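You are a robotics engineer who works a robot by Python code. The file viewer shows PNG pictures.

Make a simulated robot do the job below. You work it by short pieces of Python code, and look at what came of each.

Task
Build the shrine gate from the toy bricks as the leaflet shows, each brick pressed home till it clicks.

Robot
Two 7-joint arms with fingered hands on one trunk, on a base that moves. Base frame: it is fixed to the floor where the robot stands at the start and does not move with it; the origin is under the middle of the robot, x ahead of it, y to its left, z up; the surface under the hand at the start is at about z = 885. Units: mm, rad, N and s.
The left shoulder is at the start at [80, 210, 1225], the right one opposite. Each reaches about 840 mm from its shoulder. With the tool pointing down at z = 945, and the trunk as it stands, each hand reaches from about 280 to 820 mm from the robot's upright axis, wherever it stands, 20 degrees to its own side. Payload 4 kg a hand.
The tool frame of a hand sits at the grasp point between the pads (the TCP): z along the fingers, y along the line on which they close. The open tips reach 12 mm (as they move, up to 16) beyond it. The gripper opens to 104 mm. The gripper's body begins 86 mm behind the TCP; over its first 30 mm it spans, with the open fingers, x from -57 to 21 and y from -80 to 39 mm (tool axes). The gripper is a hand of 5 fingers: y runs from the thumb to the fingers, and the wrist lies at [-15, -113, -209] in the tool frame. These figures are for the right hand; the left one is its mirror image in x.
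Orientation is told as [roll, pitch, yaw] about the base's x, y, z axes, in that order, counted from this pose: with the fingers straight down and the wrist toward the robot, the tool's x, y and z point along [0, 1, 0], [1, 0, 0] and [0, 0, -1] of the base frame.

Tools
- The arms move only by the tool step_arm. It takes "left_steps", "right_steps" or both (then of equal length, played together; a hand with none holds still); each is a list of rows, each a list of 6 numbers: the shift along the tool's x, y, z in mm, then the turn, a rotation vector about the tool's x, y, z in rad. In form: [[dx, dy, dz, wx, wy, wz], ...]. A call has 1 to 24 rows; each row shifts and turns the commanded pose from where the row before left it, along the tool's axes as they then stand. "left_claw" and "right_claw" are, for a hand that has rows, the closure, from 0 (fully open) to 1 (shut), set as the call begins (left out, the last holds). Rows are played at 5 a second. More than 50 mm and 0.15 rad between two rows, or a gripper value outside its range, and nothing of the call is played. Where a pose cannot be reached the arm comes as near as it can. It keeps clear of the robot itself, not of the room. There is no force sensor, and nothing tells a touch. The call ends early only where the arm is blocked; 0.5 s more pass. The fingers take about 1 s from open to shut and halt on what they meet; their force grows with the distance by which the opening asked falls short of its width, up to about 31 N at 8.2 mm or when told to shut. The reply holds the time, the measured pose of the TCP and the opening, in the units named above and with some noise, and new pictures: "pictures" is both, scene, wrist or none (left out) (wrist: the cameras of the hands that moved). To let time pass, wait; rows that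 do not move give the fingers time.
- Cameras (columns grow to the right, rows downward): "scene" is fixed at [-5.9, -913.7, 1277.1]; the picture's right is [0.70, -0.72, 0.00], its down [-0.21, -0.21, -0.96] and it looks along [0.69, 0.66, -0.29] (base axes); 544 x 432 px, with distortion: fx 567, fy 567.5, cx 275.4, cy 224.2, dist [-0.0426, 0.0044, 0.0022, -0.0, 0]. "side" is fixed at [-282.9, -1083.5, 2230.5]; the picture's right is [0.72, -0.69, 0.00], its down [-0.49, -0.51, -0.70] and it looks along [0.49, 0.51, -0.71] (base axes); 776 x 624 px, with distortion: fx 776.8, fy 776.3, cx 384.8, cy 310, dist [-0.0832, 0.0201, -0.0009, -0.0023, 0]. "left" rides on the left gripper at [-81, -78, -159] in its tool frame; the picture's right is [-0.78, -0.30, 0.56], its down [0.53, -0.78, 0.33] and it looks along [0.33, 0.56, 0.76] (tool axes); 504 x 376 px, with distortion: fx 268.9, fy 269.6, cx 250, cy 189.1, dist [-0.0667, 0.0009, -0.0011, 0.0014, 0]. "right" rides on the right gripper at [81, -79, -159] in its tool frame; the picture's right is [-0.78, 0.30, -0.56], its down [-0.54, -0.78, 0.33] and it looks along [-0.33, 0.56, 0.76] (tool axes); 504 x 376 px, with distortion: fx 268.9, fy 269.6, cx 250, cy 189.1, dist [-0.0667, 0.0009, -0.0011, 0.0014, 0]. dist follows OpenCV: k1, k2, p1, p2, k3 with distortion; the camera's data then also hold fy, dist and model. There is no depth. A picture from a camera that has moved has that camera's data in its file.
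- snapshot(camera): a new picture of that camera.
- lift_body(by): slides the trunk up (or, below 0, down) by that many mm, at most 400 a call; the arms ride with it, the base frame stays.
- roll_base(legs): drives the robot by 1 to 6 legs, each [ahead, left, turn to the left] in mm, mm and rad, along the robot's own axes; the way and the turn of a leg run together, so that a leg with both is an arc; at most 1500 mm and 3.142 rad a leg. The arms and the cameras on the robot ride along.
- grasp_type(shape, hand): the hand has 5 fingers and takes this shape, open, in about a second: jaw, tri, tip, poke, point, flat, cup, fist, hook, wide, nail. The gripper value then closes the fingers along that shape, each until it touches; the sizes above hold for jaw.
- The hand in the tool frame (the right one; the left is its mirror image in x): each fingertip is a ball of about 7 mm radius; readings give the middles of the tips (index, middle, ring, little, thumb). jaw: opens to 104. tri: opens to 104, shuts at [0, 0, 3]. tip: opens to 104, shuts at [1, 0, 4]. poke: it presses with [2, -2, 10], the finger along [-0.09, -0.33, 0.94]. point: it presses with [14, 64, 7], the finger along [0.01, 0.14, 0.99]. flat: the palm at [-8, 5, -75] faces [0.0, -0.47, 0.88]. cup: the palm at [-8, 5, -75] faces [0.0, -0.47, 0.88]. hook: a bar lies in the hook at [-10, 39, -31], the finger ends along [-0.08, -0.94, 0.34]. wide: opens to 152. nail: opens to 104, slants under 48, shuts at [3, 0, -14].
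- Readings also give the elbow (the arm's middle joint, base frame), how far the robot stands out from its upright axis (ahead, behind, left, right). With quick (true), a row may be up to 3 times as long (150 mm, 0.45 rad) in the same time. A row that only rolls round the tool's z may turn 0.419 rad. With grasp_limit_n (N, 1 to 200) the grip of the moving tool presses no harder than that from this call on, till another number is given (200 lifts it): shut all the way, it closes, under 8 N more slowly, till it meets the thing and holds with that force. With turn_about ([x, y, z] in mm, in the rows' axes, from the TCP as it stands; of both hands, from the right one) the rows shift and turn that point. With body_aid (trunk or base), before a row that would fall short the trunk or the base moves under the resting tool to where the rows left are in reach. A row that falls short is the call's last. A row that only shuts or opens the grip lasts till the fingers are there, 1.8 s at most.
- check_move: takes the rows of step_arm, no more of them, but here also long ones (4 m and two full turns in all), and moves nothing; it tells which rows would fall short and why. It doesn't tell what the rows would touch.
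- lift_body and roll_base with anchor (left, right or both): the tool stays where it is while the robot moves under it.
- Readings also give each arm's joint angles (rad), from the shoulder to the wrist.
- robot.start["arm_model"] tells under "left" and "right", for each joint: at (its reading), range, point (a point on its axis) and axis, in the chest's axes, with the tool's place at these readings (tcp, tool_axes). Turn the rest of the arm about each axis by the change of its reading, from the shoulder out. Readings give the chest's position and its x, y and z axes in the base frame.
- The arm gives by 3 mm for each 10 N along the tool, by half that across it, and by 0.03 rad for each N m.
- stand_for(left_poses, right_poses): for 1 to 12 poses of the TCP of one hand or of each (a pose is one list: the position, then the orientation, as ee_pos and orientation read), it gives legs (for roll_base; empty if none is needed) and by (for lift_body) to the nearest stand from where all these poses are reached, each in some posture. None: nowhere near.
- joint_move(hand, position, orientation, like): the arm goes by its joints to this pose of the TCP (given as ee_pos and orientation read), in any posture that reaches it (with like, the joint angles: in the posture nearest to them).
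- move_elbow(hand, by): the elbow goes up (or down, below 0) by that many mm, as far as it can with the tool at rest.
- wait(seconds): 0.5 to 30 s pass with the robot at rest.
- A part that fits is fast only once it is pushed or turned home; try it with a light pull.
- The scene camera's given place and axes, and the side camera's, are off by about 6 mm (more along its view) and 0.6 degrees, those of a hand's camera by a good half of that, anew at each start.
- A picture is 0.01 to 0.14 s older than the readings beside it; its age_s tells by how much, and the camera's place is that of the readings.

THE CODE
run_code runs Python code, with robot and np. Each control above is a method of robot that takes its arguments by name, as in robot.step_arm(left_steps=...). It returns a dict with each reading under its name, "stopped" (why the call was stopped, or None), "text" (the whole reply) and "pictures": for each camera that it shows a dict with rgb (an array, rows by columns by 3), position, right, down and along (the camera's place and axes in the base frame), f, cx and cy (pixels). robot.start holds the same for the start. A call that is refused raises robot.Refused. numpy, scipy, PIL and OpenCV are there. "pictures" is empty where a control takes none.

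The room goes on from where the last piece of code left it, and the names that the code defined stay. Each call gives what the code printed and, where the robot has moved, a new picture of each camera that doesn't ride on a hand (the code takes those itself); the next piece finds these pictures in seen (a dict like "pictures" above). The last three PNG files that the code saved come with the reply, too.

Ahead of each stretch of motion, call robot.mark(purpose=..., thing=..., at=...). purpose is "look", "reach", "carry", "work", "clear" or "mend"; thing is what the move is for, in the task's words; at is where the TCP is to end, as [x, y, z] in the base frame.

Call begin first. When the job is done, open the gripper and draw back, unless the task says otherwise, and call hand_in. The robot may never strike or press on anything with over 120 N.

Request:
begin()

```text
The code runs in /workdir/runs/start0.
time: 0.0
left_ee_pos: [516.6, -15.2, 1164.1]
left_orientation: [0.002, 0.001, 0.002]
left_grip_width: 103.8
left_shape: jaw
left_fingertips: [[-6.8, 57.6, 3.0], [10.8, 58.9, 4.4], [28.0, 59.9, -0.1], [44.0, 57.0, -19.4], [0.5, -58.6, 1.7]]
left_joint angles: [0.066, 1.529, -0.956, 1.508, 0.782, -1.951, 1.056]
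left_elbow: [378.0, 249.3, 1200.3]
right_ee_pos: [384.3, -451.1, 1219.9]
right_orientation: [0.002, 0.001, 0.001]
right_grip_width: 103.6
right_shape: jaw
right_fingertips: [[6.9, 57.9, 3.1], [-10.6, 58.8, 3.4], [-27.9, 59.5, -0.2], [-43.0, 56.0, -19.2], [-0.3, -59.2, 2.0]]
right_joint angles: [1.354, 1.421, -0.482, 1.655, 1.335, -2.014, 0.056]
right_elbow: [134.6, -500.5, 1162.8]
trunk travel left (down, up): [-600.0, 240.0]
robot x, y, heading: [1.1, 2.3, 0.002]
stands out: [593.0, 270.0, 312.0, 558.0]
chest position: [4.0, -1.5, 1224.6]
chest axes: [[1.0, 0.0, -0.0025], [0.0, 1.0, 0.0014], [0.0025, -0.0014, 1.0]]
at 0 s; pictures: scene, side
```

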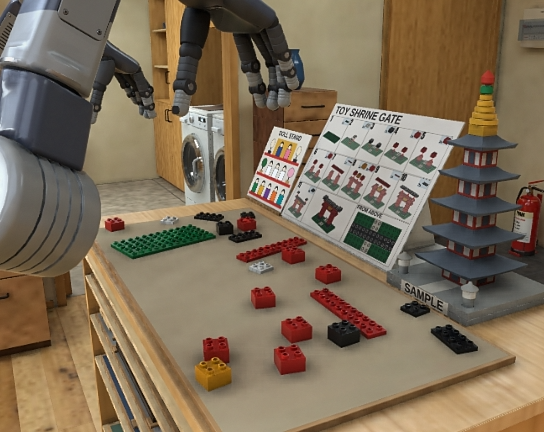

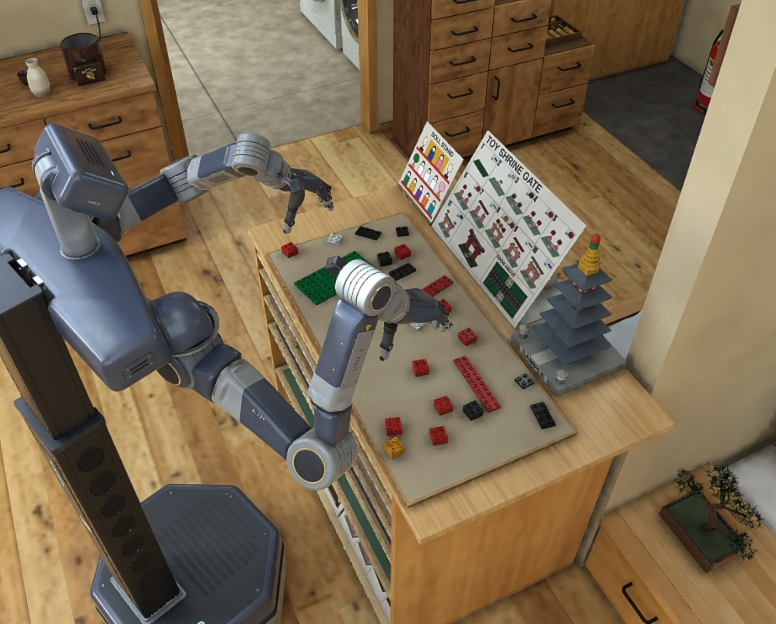

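```python
import cv2, json
from PIL import Image
print(robot.start.keys())
P={}
for c in ['scene','side','left','right']:
    r=robot.snapshot(camera=c)
    p=r['pictures'][c]; P[c]=p
    print(c,{k:v for k,v in p.items() if k!='rgb'})
def save(p,name,s=2,crop=None):
    im=p['rgb'] if isinstance(p,dict) else p
    if crop: im=im[crop[1]:crop[3],crop[0]:crop[2]]
    im=cv2.resize(im,None,fx=s,fy=s,interpolation=cv2.INTER_CUBIC)
    Image.fromarray(im).save(name)
save(P['left'],'l.png',2.5); save(P['right'],'r.png',2.5); save(P['scene'],'s.png',5,(270,90,480,290))
print(robot.start['arm_model'])
```

```text
dict_keys(['stopped', 'text', 'time', 'left_ee_pos', 'left_orientation', 'left_grip_width', 'left_shape', 'left_fingertips', 'left_joint angles', 'left_elbow', 'right_ee_pos', 'right_orientation', 'right_grip_width', 'right_shape', 'right_fingertips', 'right_joint angles', 'right_elbow', 'trunk travel left (down, up)', 'robot x, y, heading', 'stands out', 'chest position', 'chest axes', 'pictures', 'arm_model'])
scene {'position': array([  -5.9, -913.7, 1277.1]), 'right': array([ 0.6957, -0.7184,  0.    ]), 'down': array([-0.2118, -0.2051, -0.9555]), 'along': array([ 0.6864,  0.6647, -0.2949]), 'f': 567.0, 'cx': 275.4, 'cy': 224.2, 'fy': 567.5, 'dist': array([-0.0426,  0.0044,  0.0022, -0.    ,  0.    ]), 'model': 'radial', 'age_s': 0.099}
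side {'position': array([ -282.9, -1083.5,  2230.5]), 'right': array([ 0.7217, -0.6922,  0.    ]), 'down': array([-0.4937, -0.5147, -0.701 ]), 'along': array([ 0.4853,  0.5059, -0.7132]), 'f': 776.8, 'cx': 384.8, 'cy': 310.0, 'fy': 776.3, 'dist': array([-0.0832,  0.0201, -0.0009, -0.0023,  0.    ]), 'model': 'radial', 'age_s': 0.12}
left {'position': array([ 436.9,  -96.1, 1321.9]), 'right': array([-0.2978, -0.7739, -0.5589]), 'down': array([-0.7764,  0.537 , -0.3298]), 'along': array([ 0.5554,  0.3358, -0.7608]), 'f': 268.9, 'cx': 250.0, 'cy': 189.1, 'fy': 269.6, 'dist': array([-0.0667,  0.0009, -0.0011,  0.0014,  0.    ]), 'model': 'radial', 'age_s': 0.112}
right {'position': array([ 305.4, -370.8, 1377.5]), 'right': array([ 0.2968, -0.7774,  0.5546]), 'down': array([-0.7774, -0.5339, -0.3323]), 'along': array([ 0.5545, -0.3326, -0.7629]), 'f': 268.9, 'cx': 250.0, 'cy': 189.1, 'fy': 269.6, 'dist': array([-0.0667,  0.0009, -0.0011,  0.0014,  0.    ]), 'model': 'radial', 'age_s': 0.11}
{'left': {'at': [0.06702, 1.52926, -0.95661, 1.50779, 0.78208, -1.9511, 1.0561], 'range': [[-1.8675, 1.8675], [-1.15192, 2.16421], [-2.56563, 2.56563], [0.03491, 2.56563], [-2.86234, 2.86234], [-2.00713, 2.00713], [-3.00197, 3.00197]], 'point': [[76.8, 211.8, 70.0], [77.0, 211.7, 0.0], [166.7, 217.8, -3.5], [374.5, 248.1, -23.3], [368.1, 168.2, 33.2], [396.7, 3.5, 150.2], [439.0, 3.5, 94.5]], 'axis': [[-0.0025, 0.0014, 1.0], [0.067, -0.9978, 0.0016], [-0.997, -0.0669, 0.0392], [0.0067, -0.5784, -0.8157], [-0.1399, 0.8072, -0.5735], [-0.693, -0.4935, -0.5255], [-0.6048, 0.0011, 0.7964]], 'slides': [False, False, False, False, False, False, False], 'tcp': [510.9, -11.8, -58.5], 'tool_axes': [[-0.0003, 1.0, -0.0017], [1.0, 0.0004, 0.0037], [0.0037, -0.0017, -1.0]]}, 'right': {'at': [1.3549, 1.42087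, -0.48171, 1.6544, 1.33483, -2.01324, 0.05603], 'range': [[-1.8675, 1.8675], [-1.15192, 2.16421], [-2.56563, 2.56563], [0.03491, 2.56563], [-2.86234, 2.86234], [-2.00713, 2.00713], [-3.00197, 3.00197]], 'point': [[76.8, -208.2, 70.6], [77.0, -208.3, 0.6], [96.1, -295.2, -12.7], [131.0, -497.5, -61.2], [170.1, -473.2, 25.4], [263.8, -462.6, 206.3], [306.2, -462.7, 150.6]], 'axis': [[0.0025, -0.0014, -1.0], [-0.9768, -0.2142, -0.0021], [0.2121, -0.9661, -0.1474], [-0.8519, -0.2567, 0.4564], [0.4594, 0.0519, 0.8867], [0.0452, -0.9984, 0.0351], [0.6049, -0.0006, -0.7963]], 'slides': [False, False, False, False, False, False, False], 'tcp': [378.1, -447.8, -2.5], 'tool_axes': [[-0.0006, 1.0, -0.0012], [1.0, 0.0006, 0.0039], [0.0039, -0.0012, -1.0]]}}
at 0 s; pictures: l.png, r.png, s.png
```

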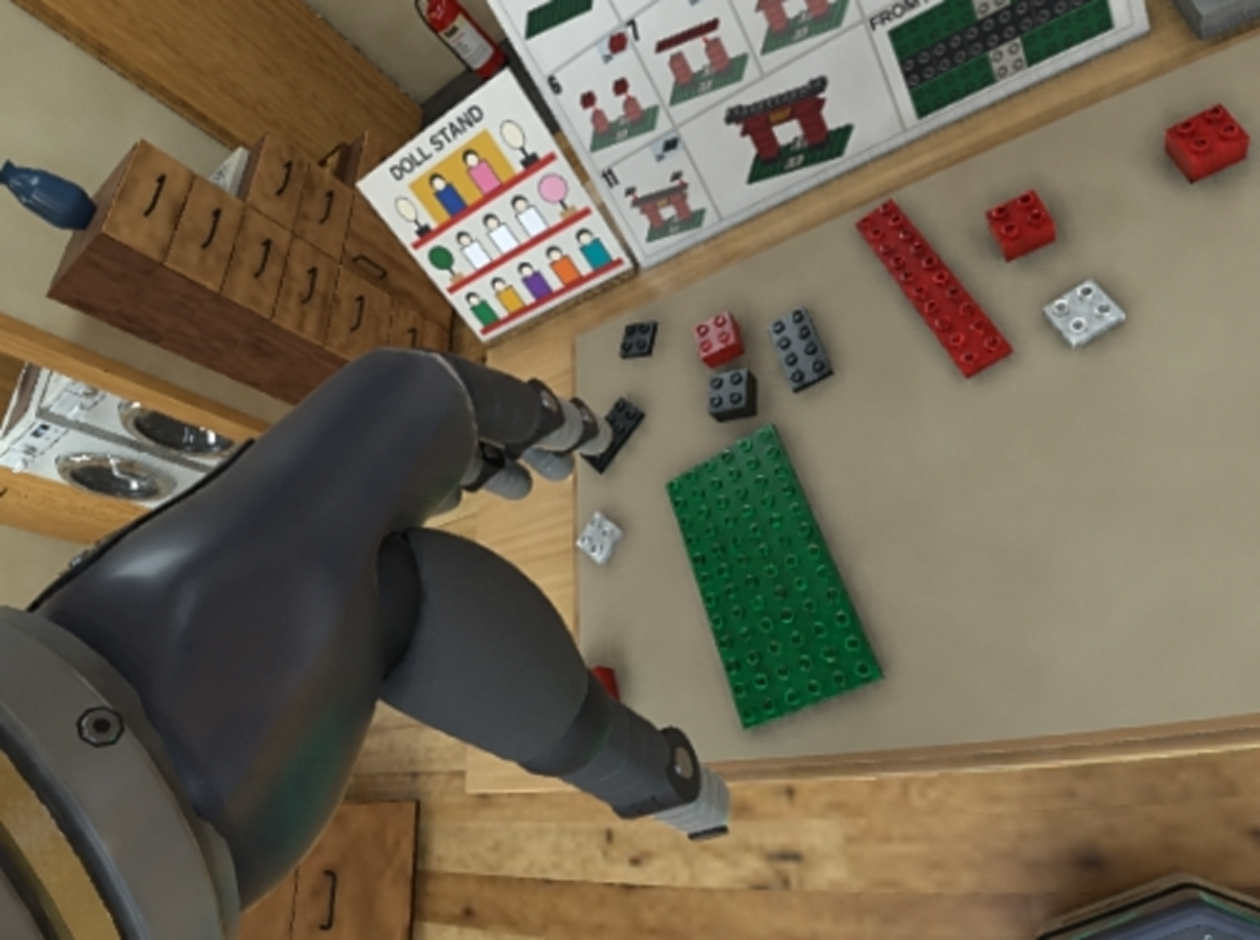

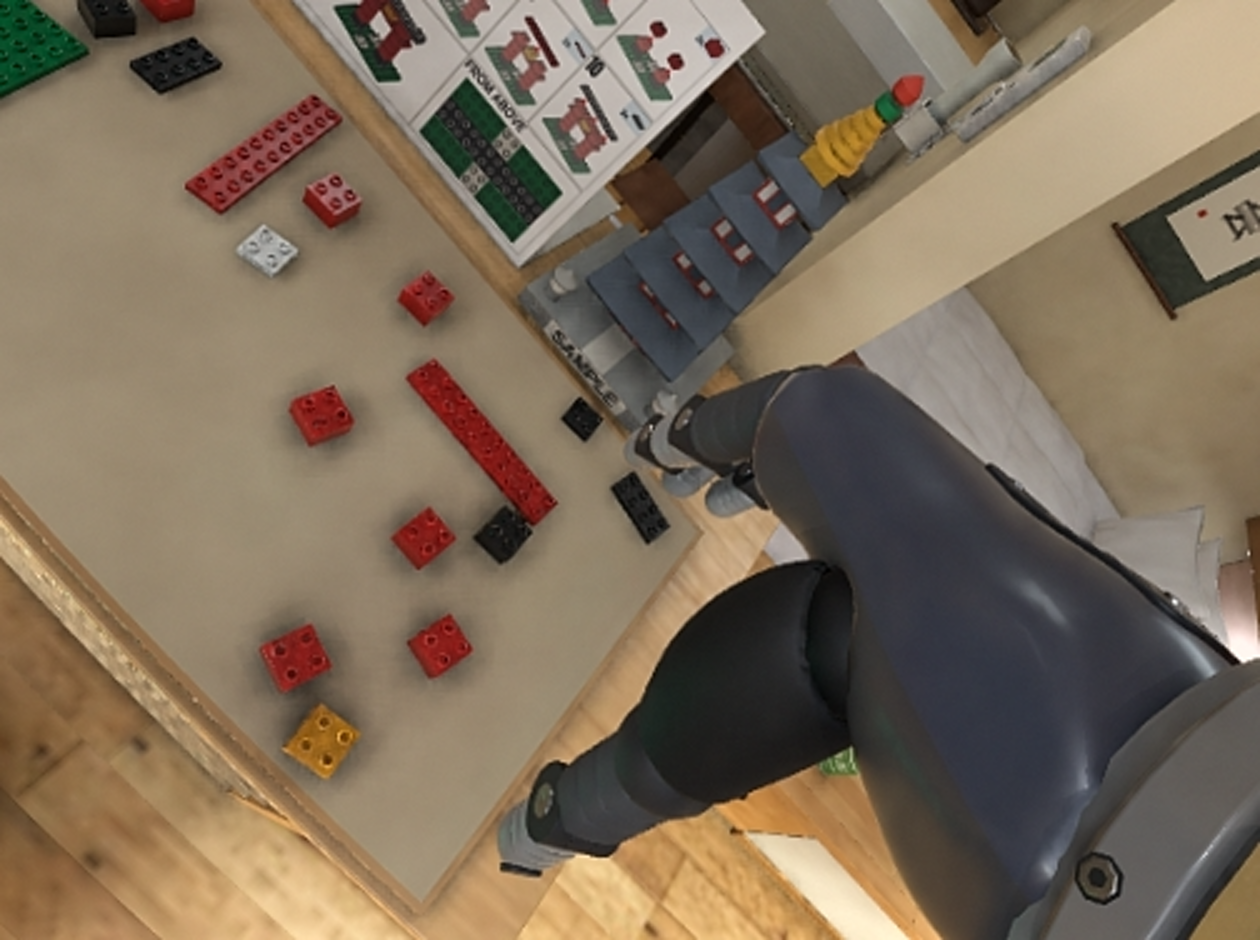

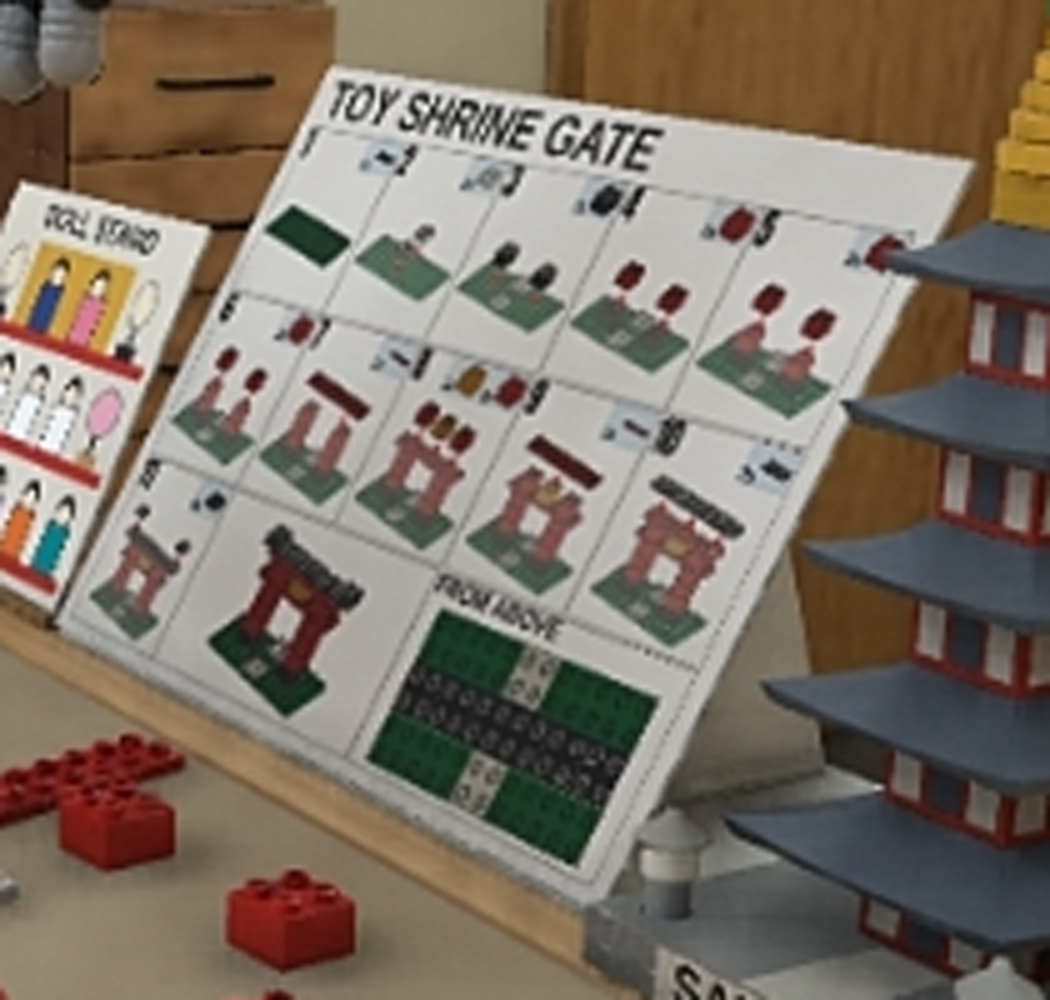

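```python
def avg(cam,n=8):
    ims=[];
    for i in range(n):
        p=robot.snapshot(camera=cam)['pictures'][cam]; ims.append(p['rgb'].astype(np.float32))
    q=dict(p); q['rgb']=np.clip(np.mean(ims,0)+.5,0,255).astype(np.uint8); q['f32']=np.mean(ims,0)
    return q
def KD(p):
    return np.array([[p['f'],0,p['cx']],[0,p['fy'],p['cy']],[0,0,1.]]),np.array(p['dist'],float)
def RC(p):
    R=np.array([p['right'],p['down'],p['along']],float)
    u,s,vt=np.linalg.svd(R); return u@vt
def proj(p,X):
    X=np.asarray(X,float); sh=X.shape[:-1]
    c=(X.reshape(-1,3)-p['position'])@RC(p).T
    z=np.maximum(c[:,2],1e-3)
    x=c[:,0]/z;y=c[:,1]/z;k1,k2,p1,p2,k3=p['dist']
    r2=x*x+y*y; r2c=np.minimum(r2,3.0); d=1+k1*r2c+k2*r2c**2+k3*r2c**3
    xd=x*d+2*p1*x*y+p2*(r2+2*x*x); yd=y*d+p1*(r2+2*y*y)+2*p2*x*y
    return np.stack([p['f']*xd+p['cx'],p['fy']*yd+p['cy']],-1).reshape(sh+(2,))
def ray(p,uv):
    K,D=KD(p)
    n=cv2.undistortPointsIter(np.array(uv,float).reshape(-1,1,2),K,D,None,None,(3,50,1e-9)).reshape(-1,2)
    d=np.c_[n,np.ones(len(n))]@RC(p)
    return d/np.linalg.norm(d,axis=1)[:,None]
def onz(p,uv,z):
    d=ray(p,uv); t=(z-p['position'][2])/d[:,2]
    return p['position']+d*t[:,None]
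def ortho(p,z,x0,x1,y0,y1,s=2):
    # picture: up=+x, left=+y
    xs=x1-(np.arange(int((x1-x0)*s))+.5)/s; ys=y1-(np.arange(int((y1-y0)*s))+.5)/s
    X,Y=np.meshgrid(xs,ys,indexing='ij')
    uv=proj(p,np.stack([X,Y,np.full_like(X,z)],-1)).astype(np.float32)
    return cv2.remap(p['rgb'],uv[...,0],uv[...,1],cv2.INTER_CUBIC)
def grid(im,x0,x1,y0,y1,s,step=50):
    im=im.copy()
    for x in range(int(np.ceil(x0/step))*step,int(x1)+1,step):
        r=int((x1-x)*s); cv2.line(im,(0,r),(14,r),(0,255,255),1); cv2.putText(im,str(x),(15,r+4),0,.4,(0,255,255),1)
        for y in range(int(np.ceil(y0/step))*step,int(y1)+1,step):
            c=int((y1-y)*s); cv2.drawMarker(im,(c,r),(0,255,255),cv2.MARKER_CROSS,5)
    for y in range(int(np.ceil(y0/step))*step,int(y1)+1,step):
        c=int((y1-y)*s); cv2.putText(im,str(y),(c-14,12),0,.4,(0,255,255),1)
    return im
A={c:avg(c) for c in ['scene','side','left','right']}
def rect(p,q,W,H,name):
    K,D=KD(p)
    n=cv2.undistortPoints(np.array(q,float).reshape(-1,1,2),K,D).reshape(-1,2)
    Hm=cv2.getPerspectiveTransform(np.float32([[0,0],[W,0],[W,H],[0,H]]),np.float32(n))
    u,v=np.meshgrid(np.arange(W),np.arange(H)); g=np.stack([u,v,np.ones_like(u)],-1)@Hm.T
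    g=g/g[...,2:]
    uv=proj(p,g@RC(p)+p['position']).astype(np.float32)
    im=cv2.remap(p['rgb'],uv[...,0],uv[...,1],cv2.INTER_LANCZOS4)
    Image.fromarray(im).save(name); return im
rect(A['scene'],[(336.5,103),(464.5,122),(389.5,271),(281,216)],1400,1100,'a.png')
rect(A['side'],[(487,131),(585,226),(516,326),(432,226)],1400,1100,'b.png')
b=(300,850,-680,300)
o=[grid(ortho(A[c],885,*b,1.4),*b,1.4) for c in ['left','right']]
Image.fromarray(np.vstack(o)).save('c.png')
```

```text
at 0 s; pictures: a.png, b.png, c.png
```

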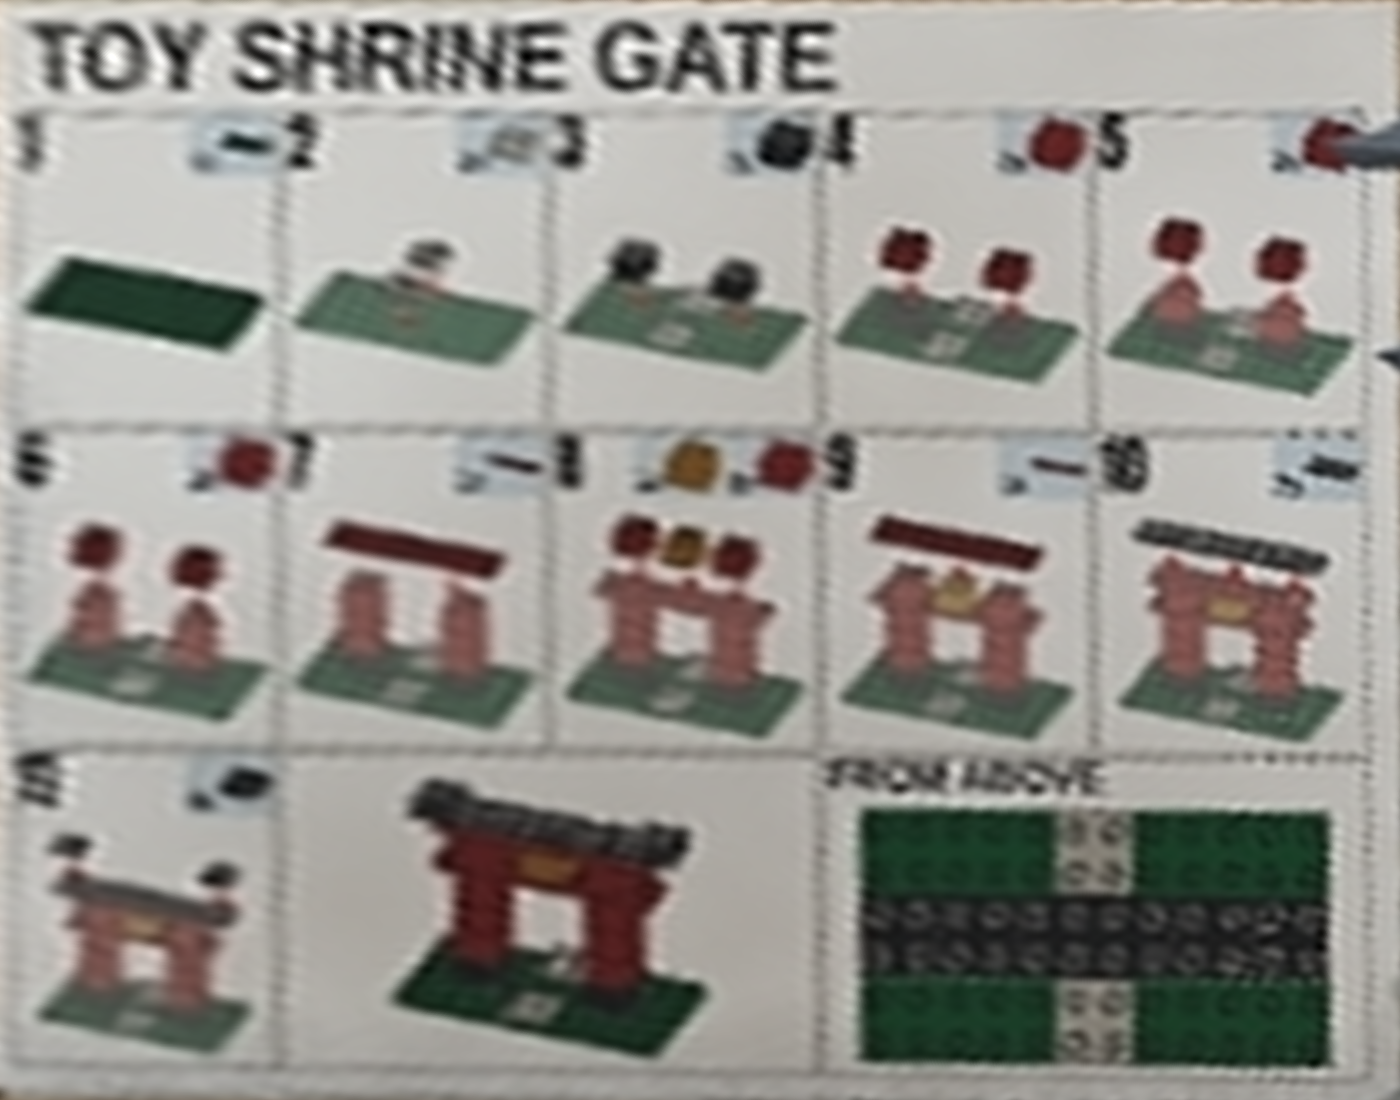

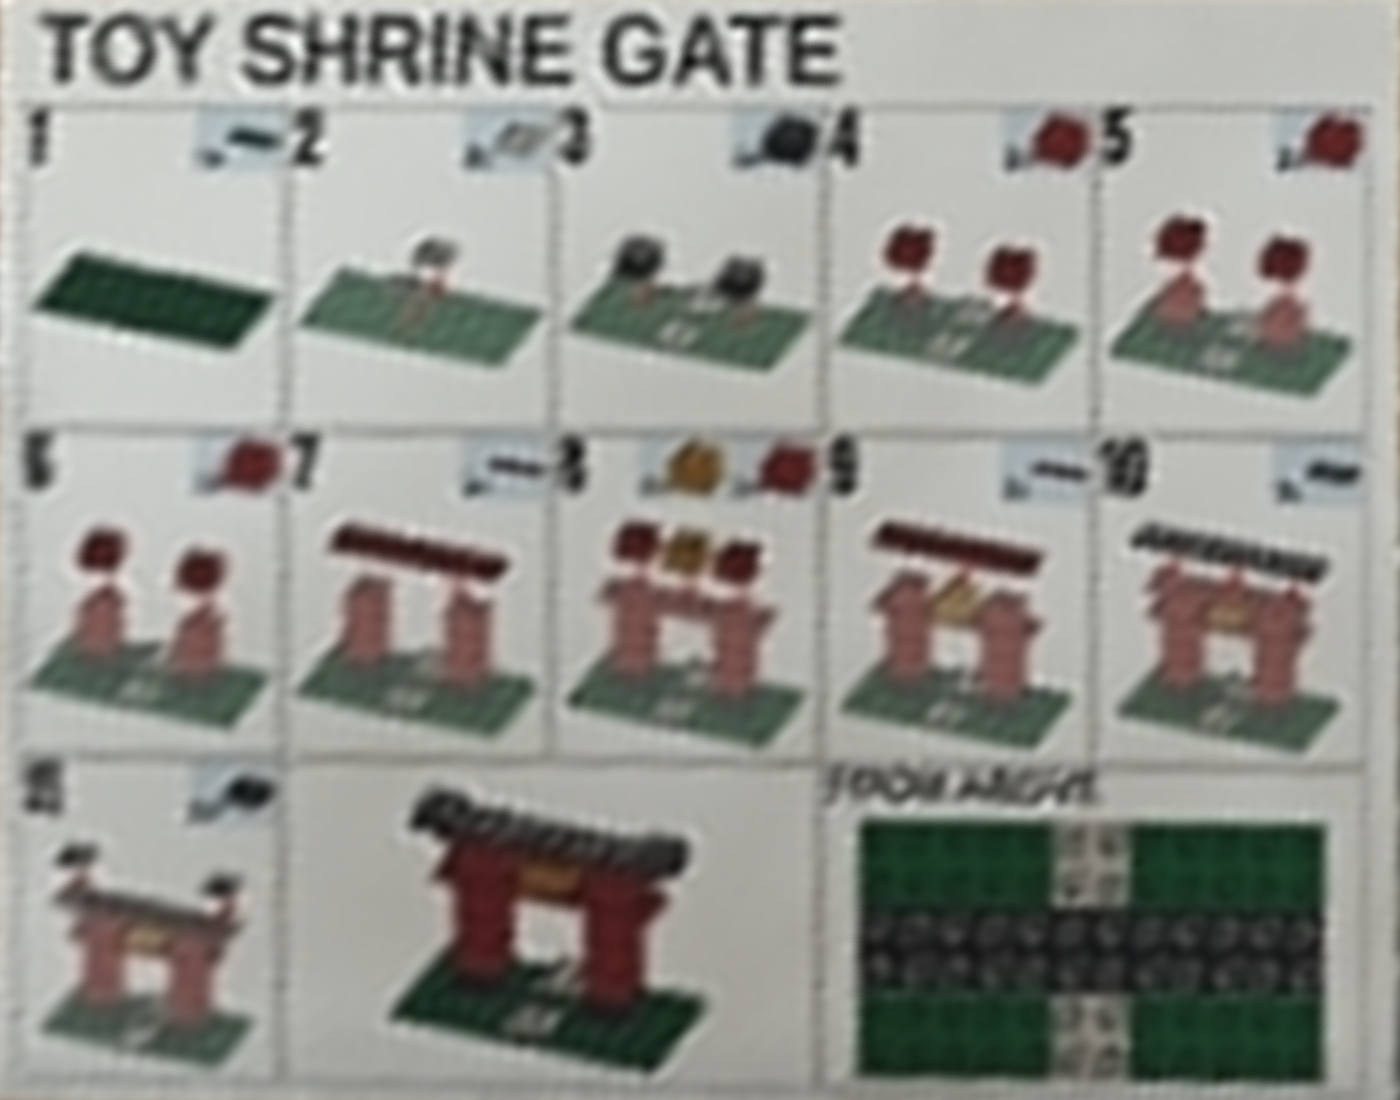

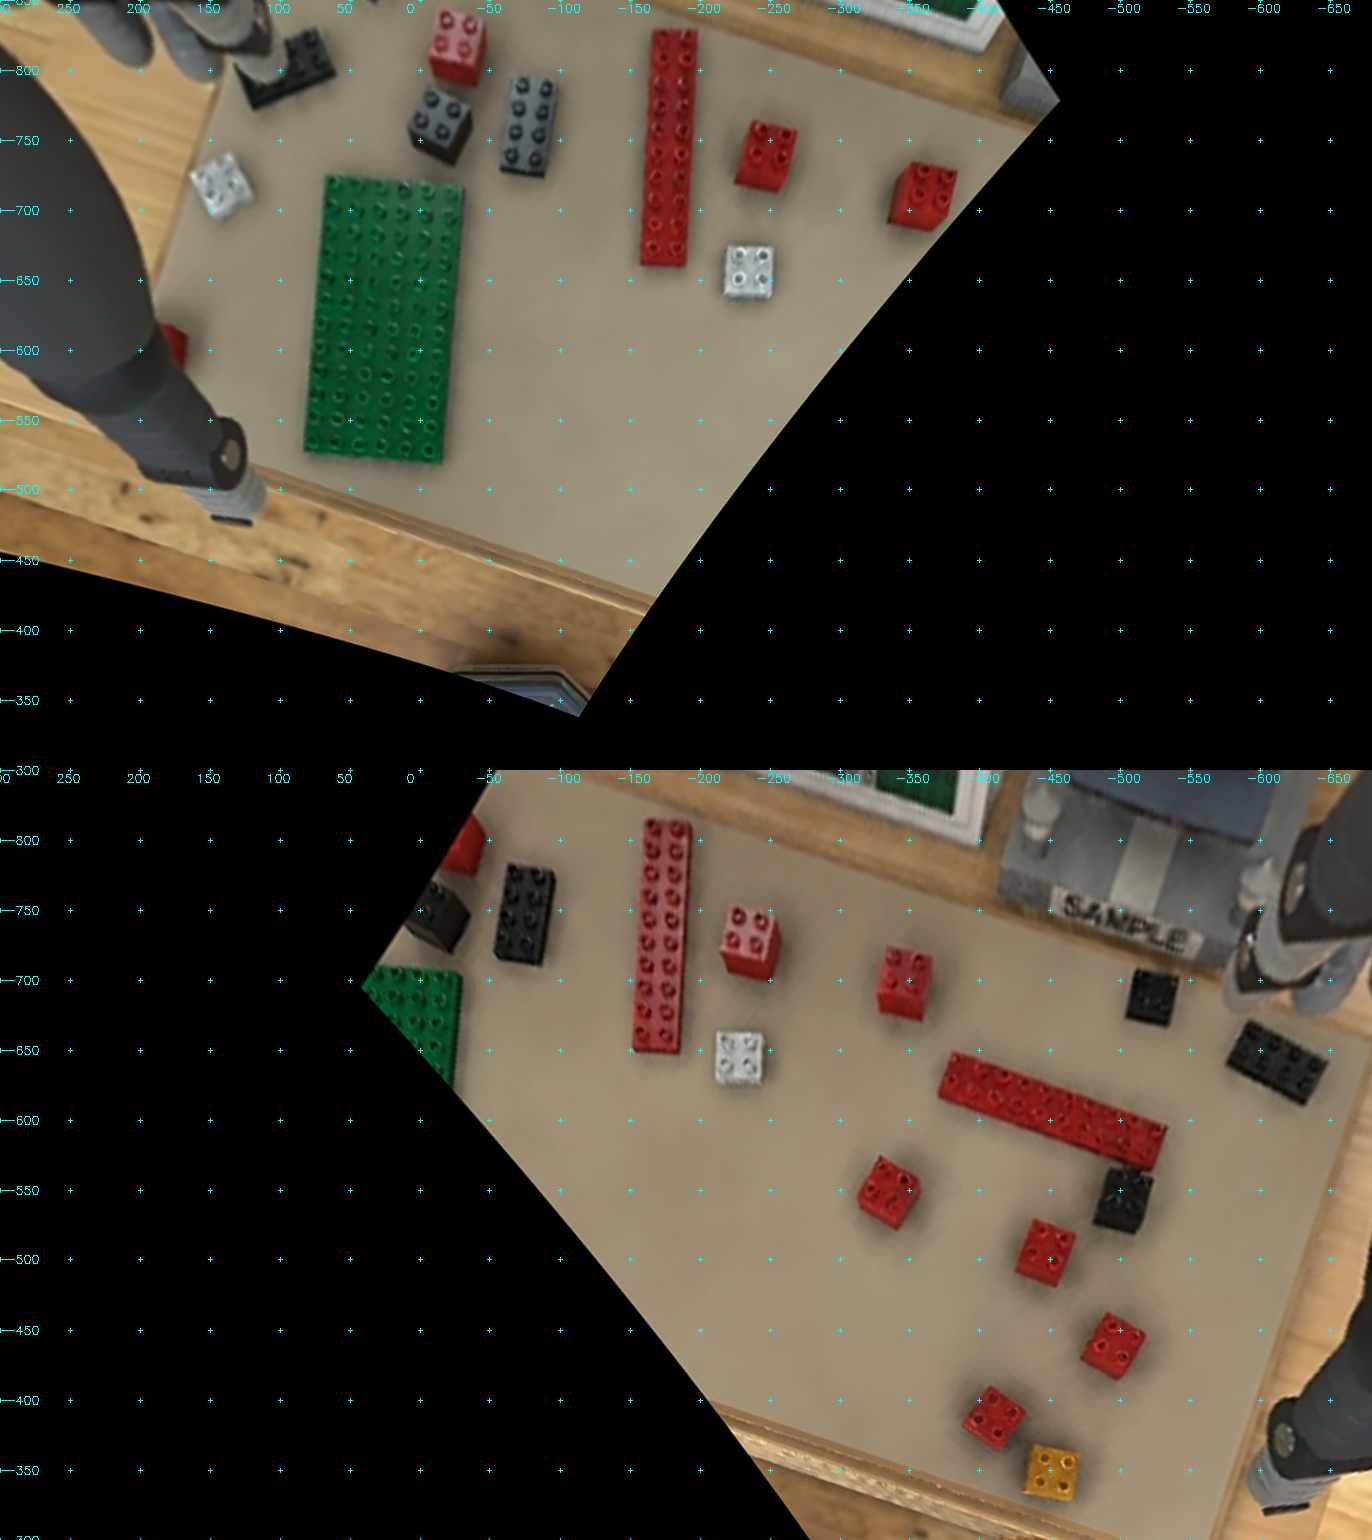

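```python
rs=[robot.snapshot(camera='right') for i in range(20)]
print(rs[0].keys()); print(rs[0]['text'])
for k in ['right_ee_pos','right_orientation','left_ee_pos','left_orientation','right_grip_width','right_joint angles','chest position','robot x, y, heading']:
    if k in rs[0]:
        a=np.array([r[k] for r in rs],float); print(k,a.mean(0).round(4),a.std(0).round(4))
a=np.array([r['pictures']['right']['position'] for r in rs]);print(a.mean(0),a.std(0))
a=np.array([r['pictures']['right']['along'] for r in rs]);print(a.mean(0),a.std(0))
a=np.array([r['pictures']['right']['rgb'] for r in rs],float);print(a.std(0).mean())
save(A['left'],'a.png',7,(220,110,400,300)); save(A['right'],'b.png',7,(90,130,280,320)); save(A['scene'],'c.png',4,(90,195,400,400))
```

```text
dict_keys(['stopped', 'text', 'taken', 'pictures'])
taken
[ 305.4 -370.8 1377.5] [5.68434189e-14 1.13686838e-13 0.00000000e+00]
[ 0.5545 -0.3326 -0.7629] [2.22044605e-16 1.11022302e-16 0.00000000e+00]
7.009601685395035
at 0 s; pictures: a.png, b.png, c.png
```

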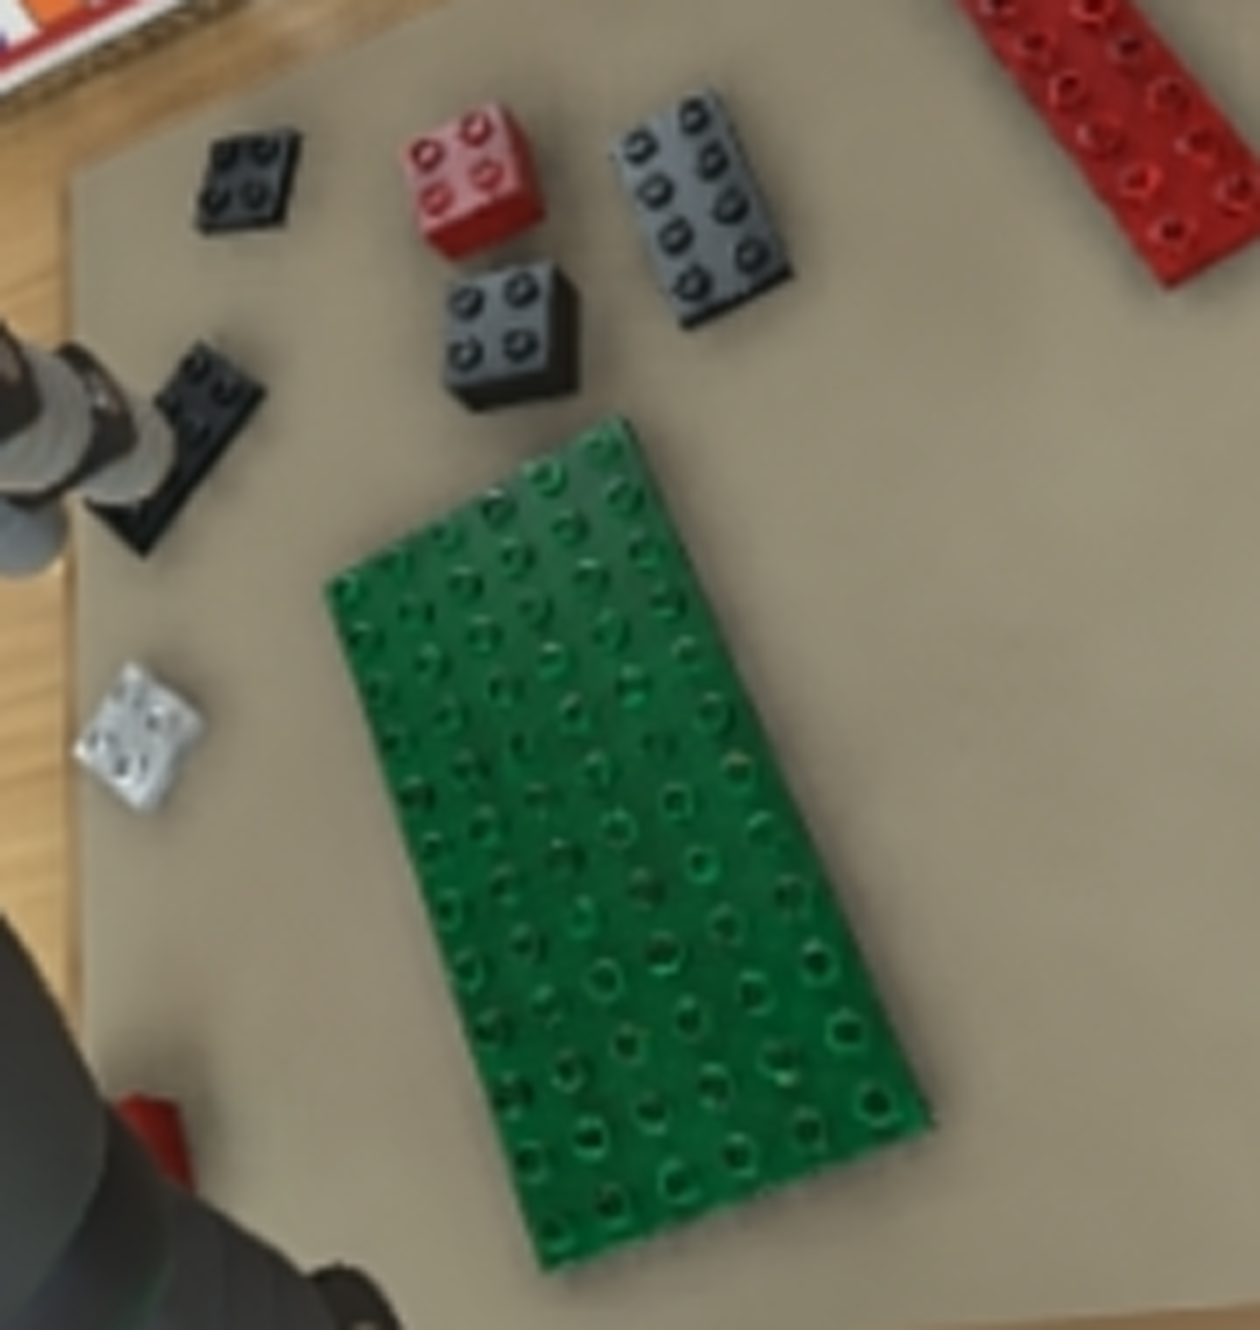

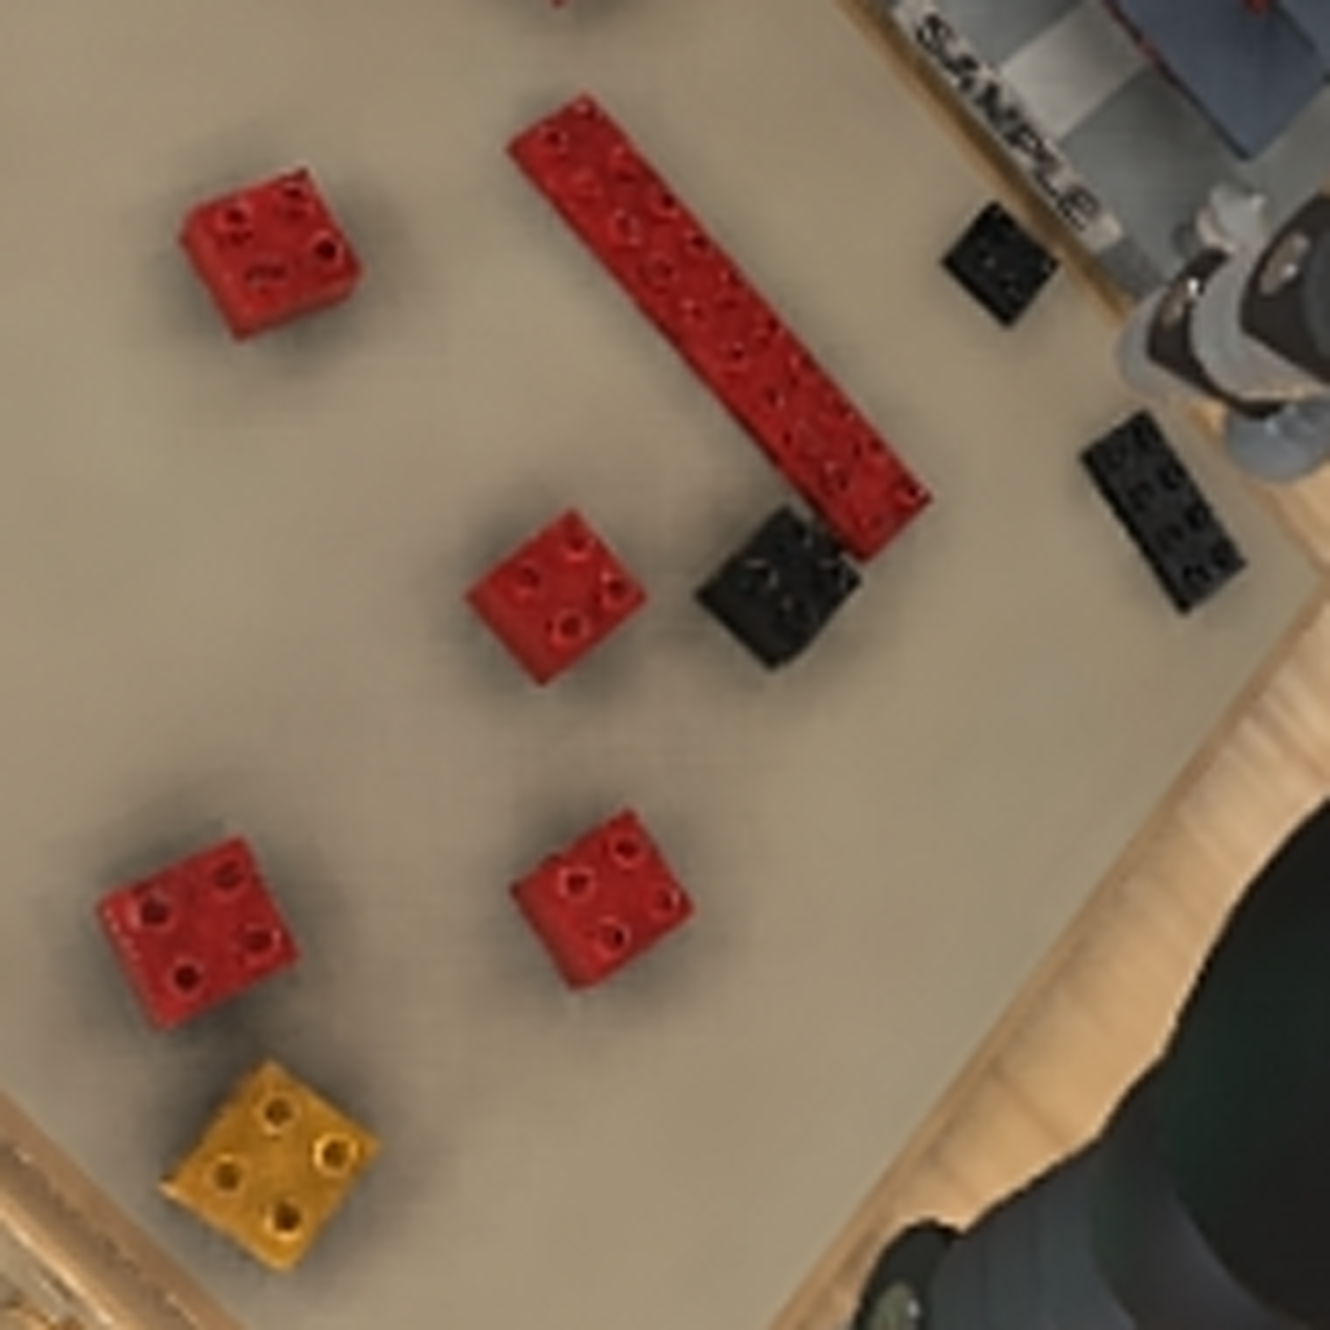

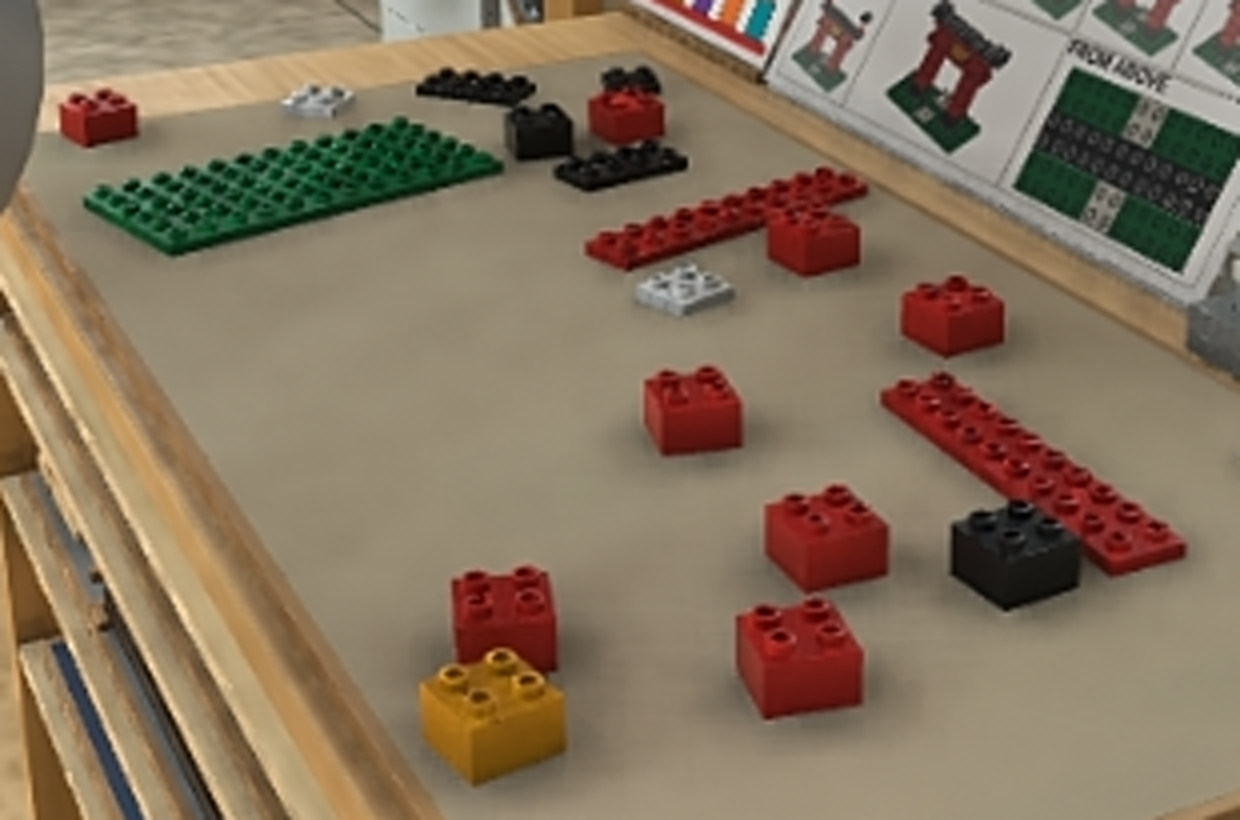

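```python
import os, sys, time, shutil, scipy
print(os.cpu_count(), cv2.__version__, scipy.__version__, np.__version__)
print([m for m in dir(robot) if not m.startswith('_')])
print(robot.start['text'])
save(A['side'],'a.png',4,(260,200,580,500)); save(A['side'],'b.png',3,(60,380,460,624))
```

```text
2 4.12.0 1.16.1 2.3.5
['Refused', 'start']
time: 0.0
left_ee_pos: [516.6, -15.2, 1164.1]
left_orientation: [0.002, 0.001, 0.002]
left_grip_width: 103.8
left_shape: jaw
left_fingertips: [[-6.8, 57.6, 3.0], [10.8, 58.9, 4.4], [28.0, 59.9, -0.1], [44.0, 57.0, -19.4], [0.5, -58.6, 1.7]]
left_joint angles: [0.066, 1.529, -0.956, 1.508, 0.782, -1.951, 1.056]
left_elbow: [378.0, 249.3, 1200.3]
right_ee_pos: [384.3, -451.1, 1219.9]
right_orientation: [0.002, 0.001, 0.001]
right_grip_width: 103.6
right_shape: jaw
right_fingertips: [[6.9, 57.9, 3.1], [-10.6, 58.8, 3.4], [-27.9, 59.5, -0.2], [-43.0, 56.0, -19.2], [-0.3, -59.2, 2.0]]
right_joint angles: [1.354, 1.421, -0.482, 1.655, 1.335, -2.014, 0.056]
right_elbow: [134.6, -500.5, 1162.8]
trunk travel left (down, up): [-600.0, 240.0]
robot x, y, heading: [1.1, 2.3, 0.002]
stands out: [593.0, 270.0, 312.0, 558.0]
chest position: [4.0, -1.5, 1224.6]
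chest axes: [[1.0, 0.0, -0.0025], [0.0, 1.0, 0.0014], [0.0025, -0.0014, 1.0]]
at 0 s; pictures: a.png, b.png
```

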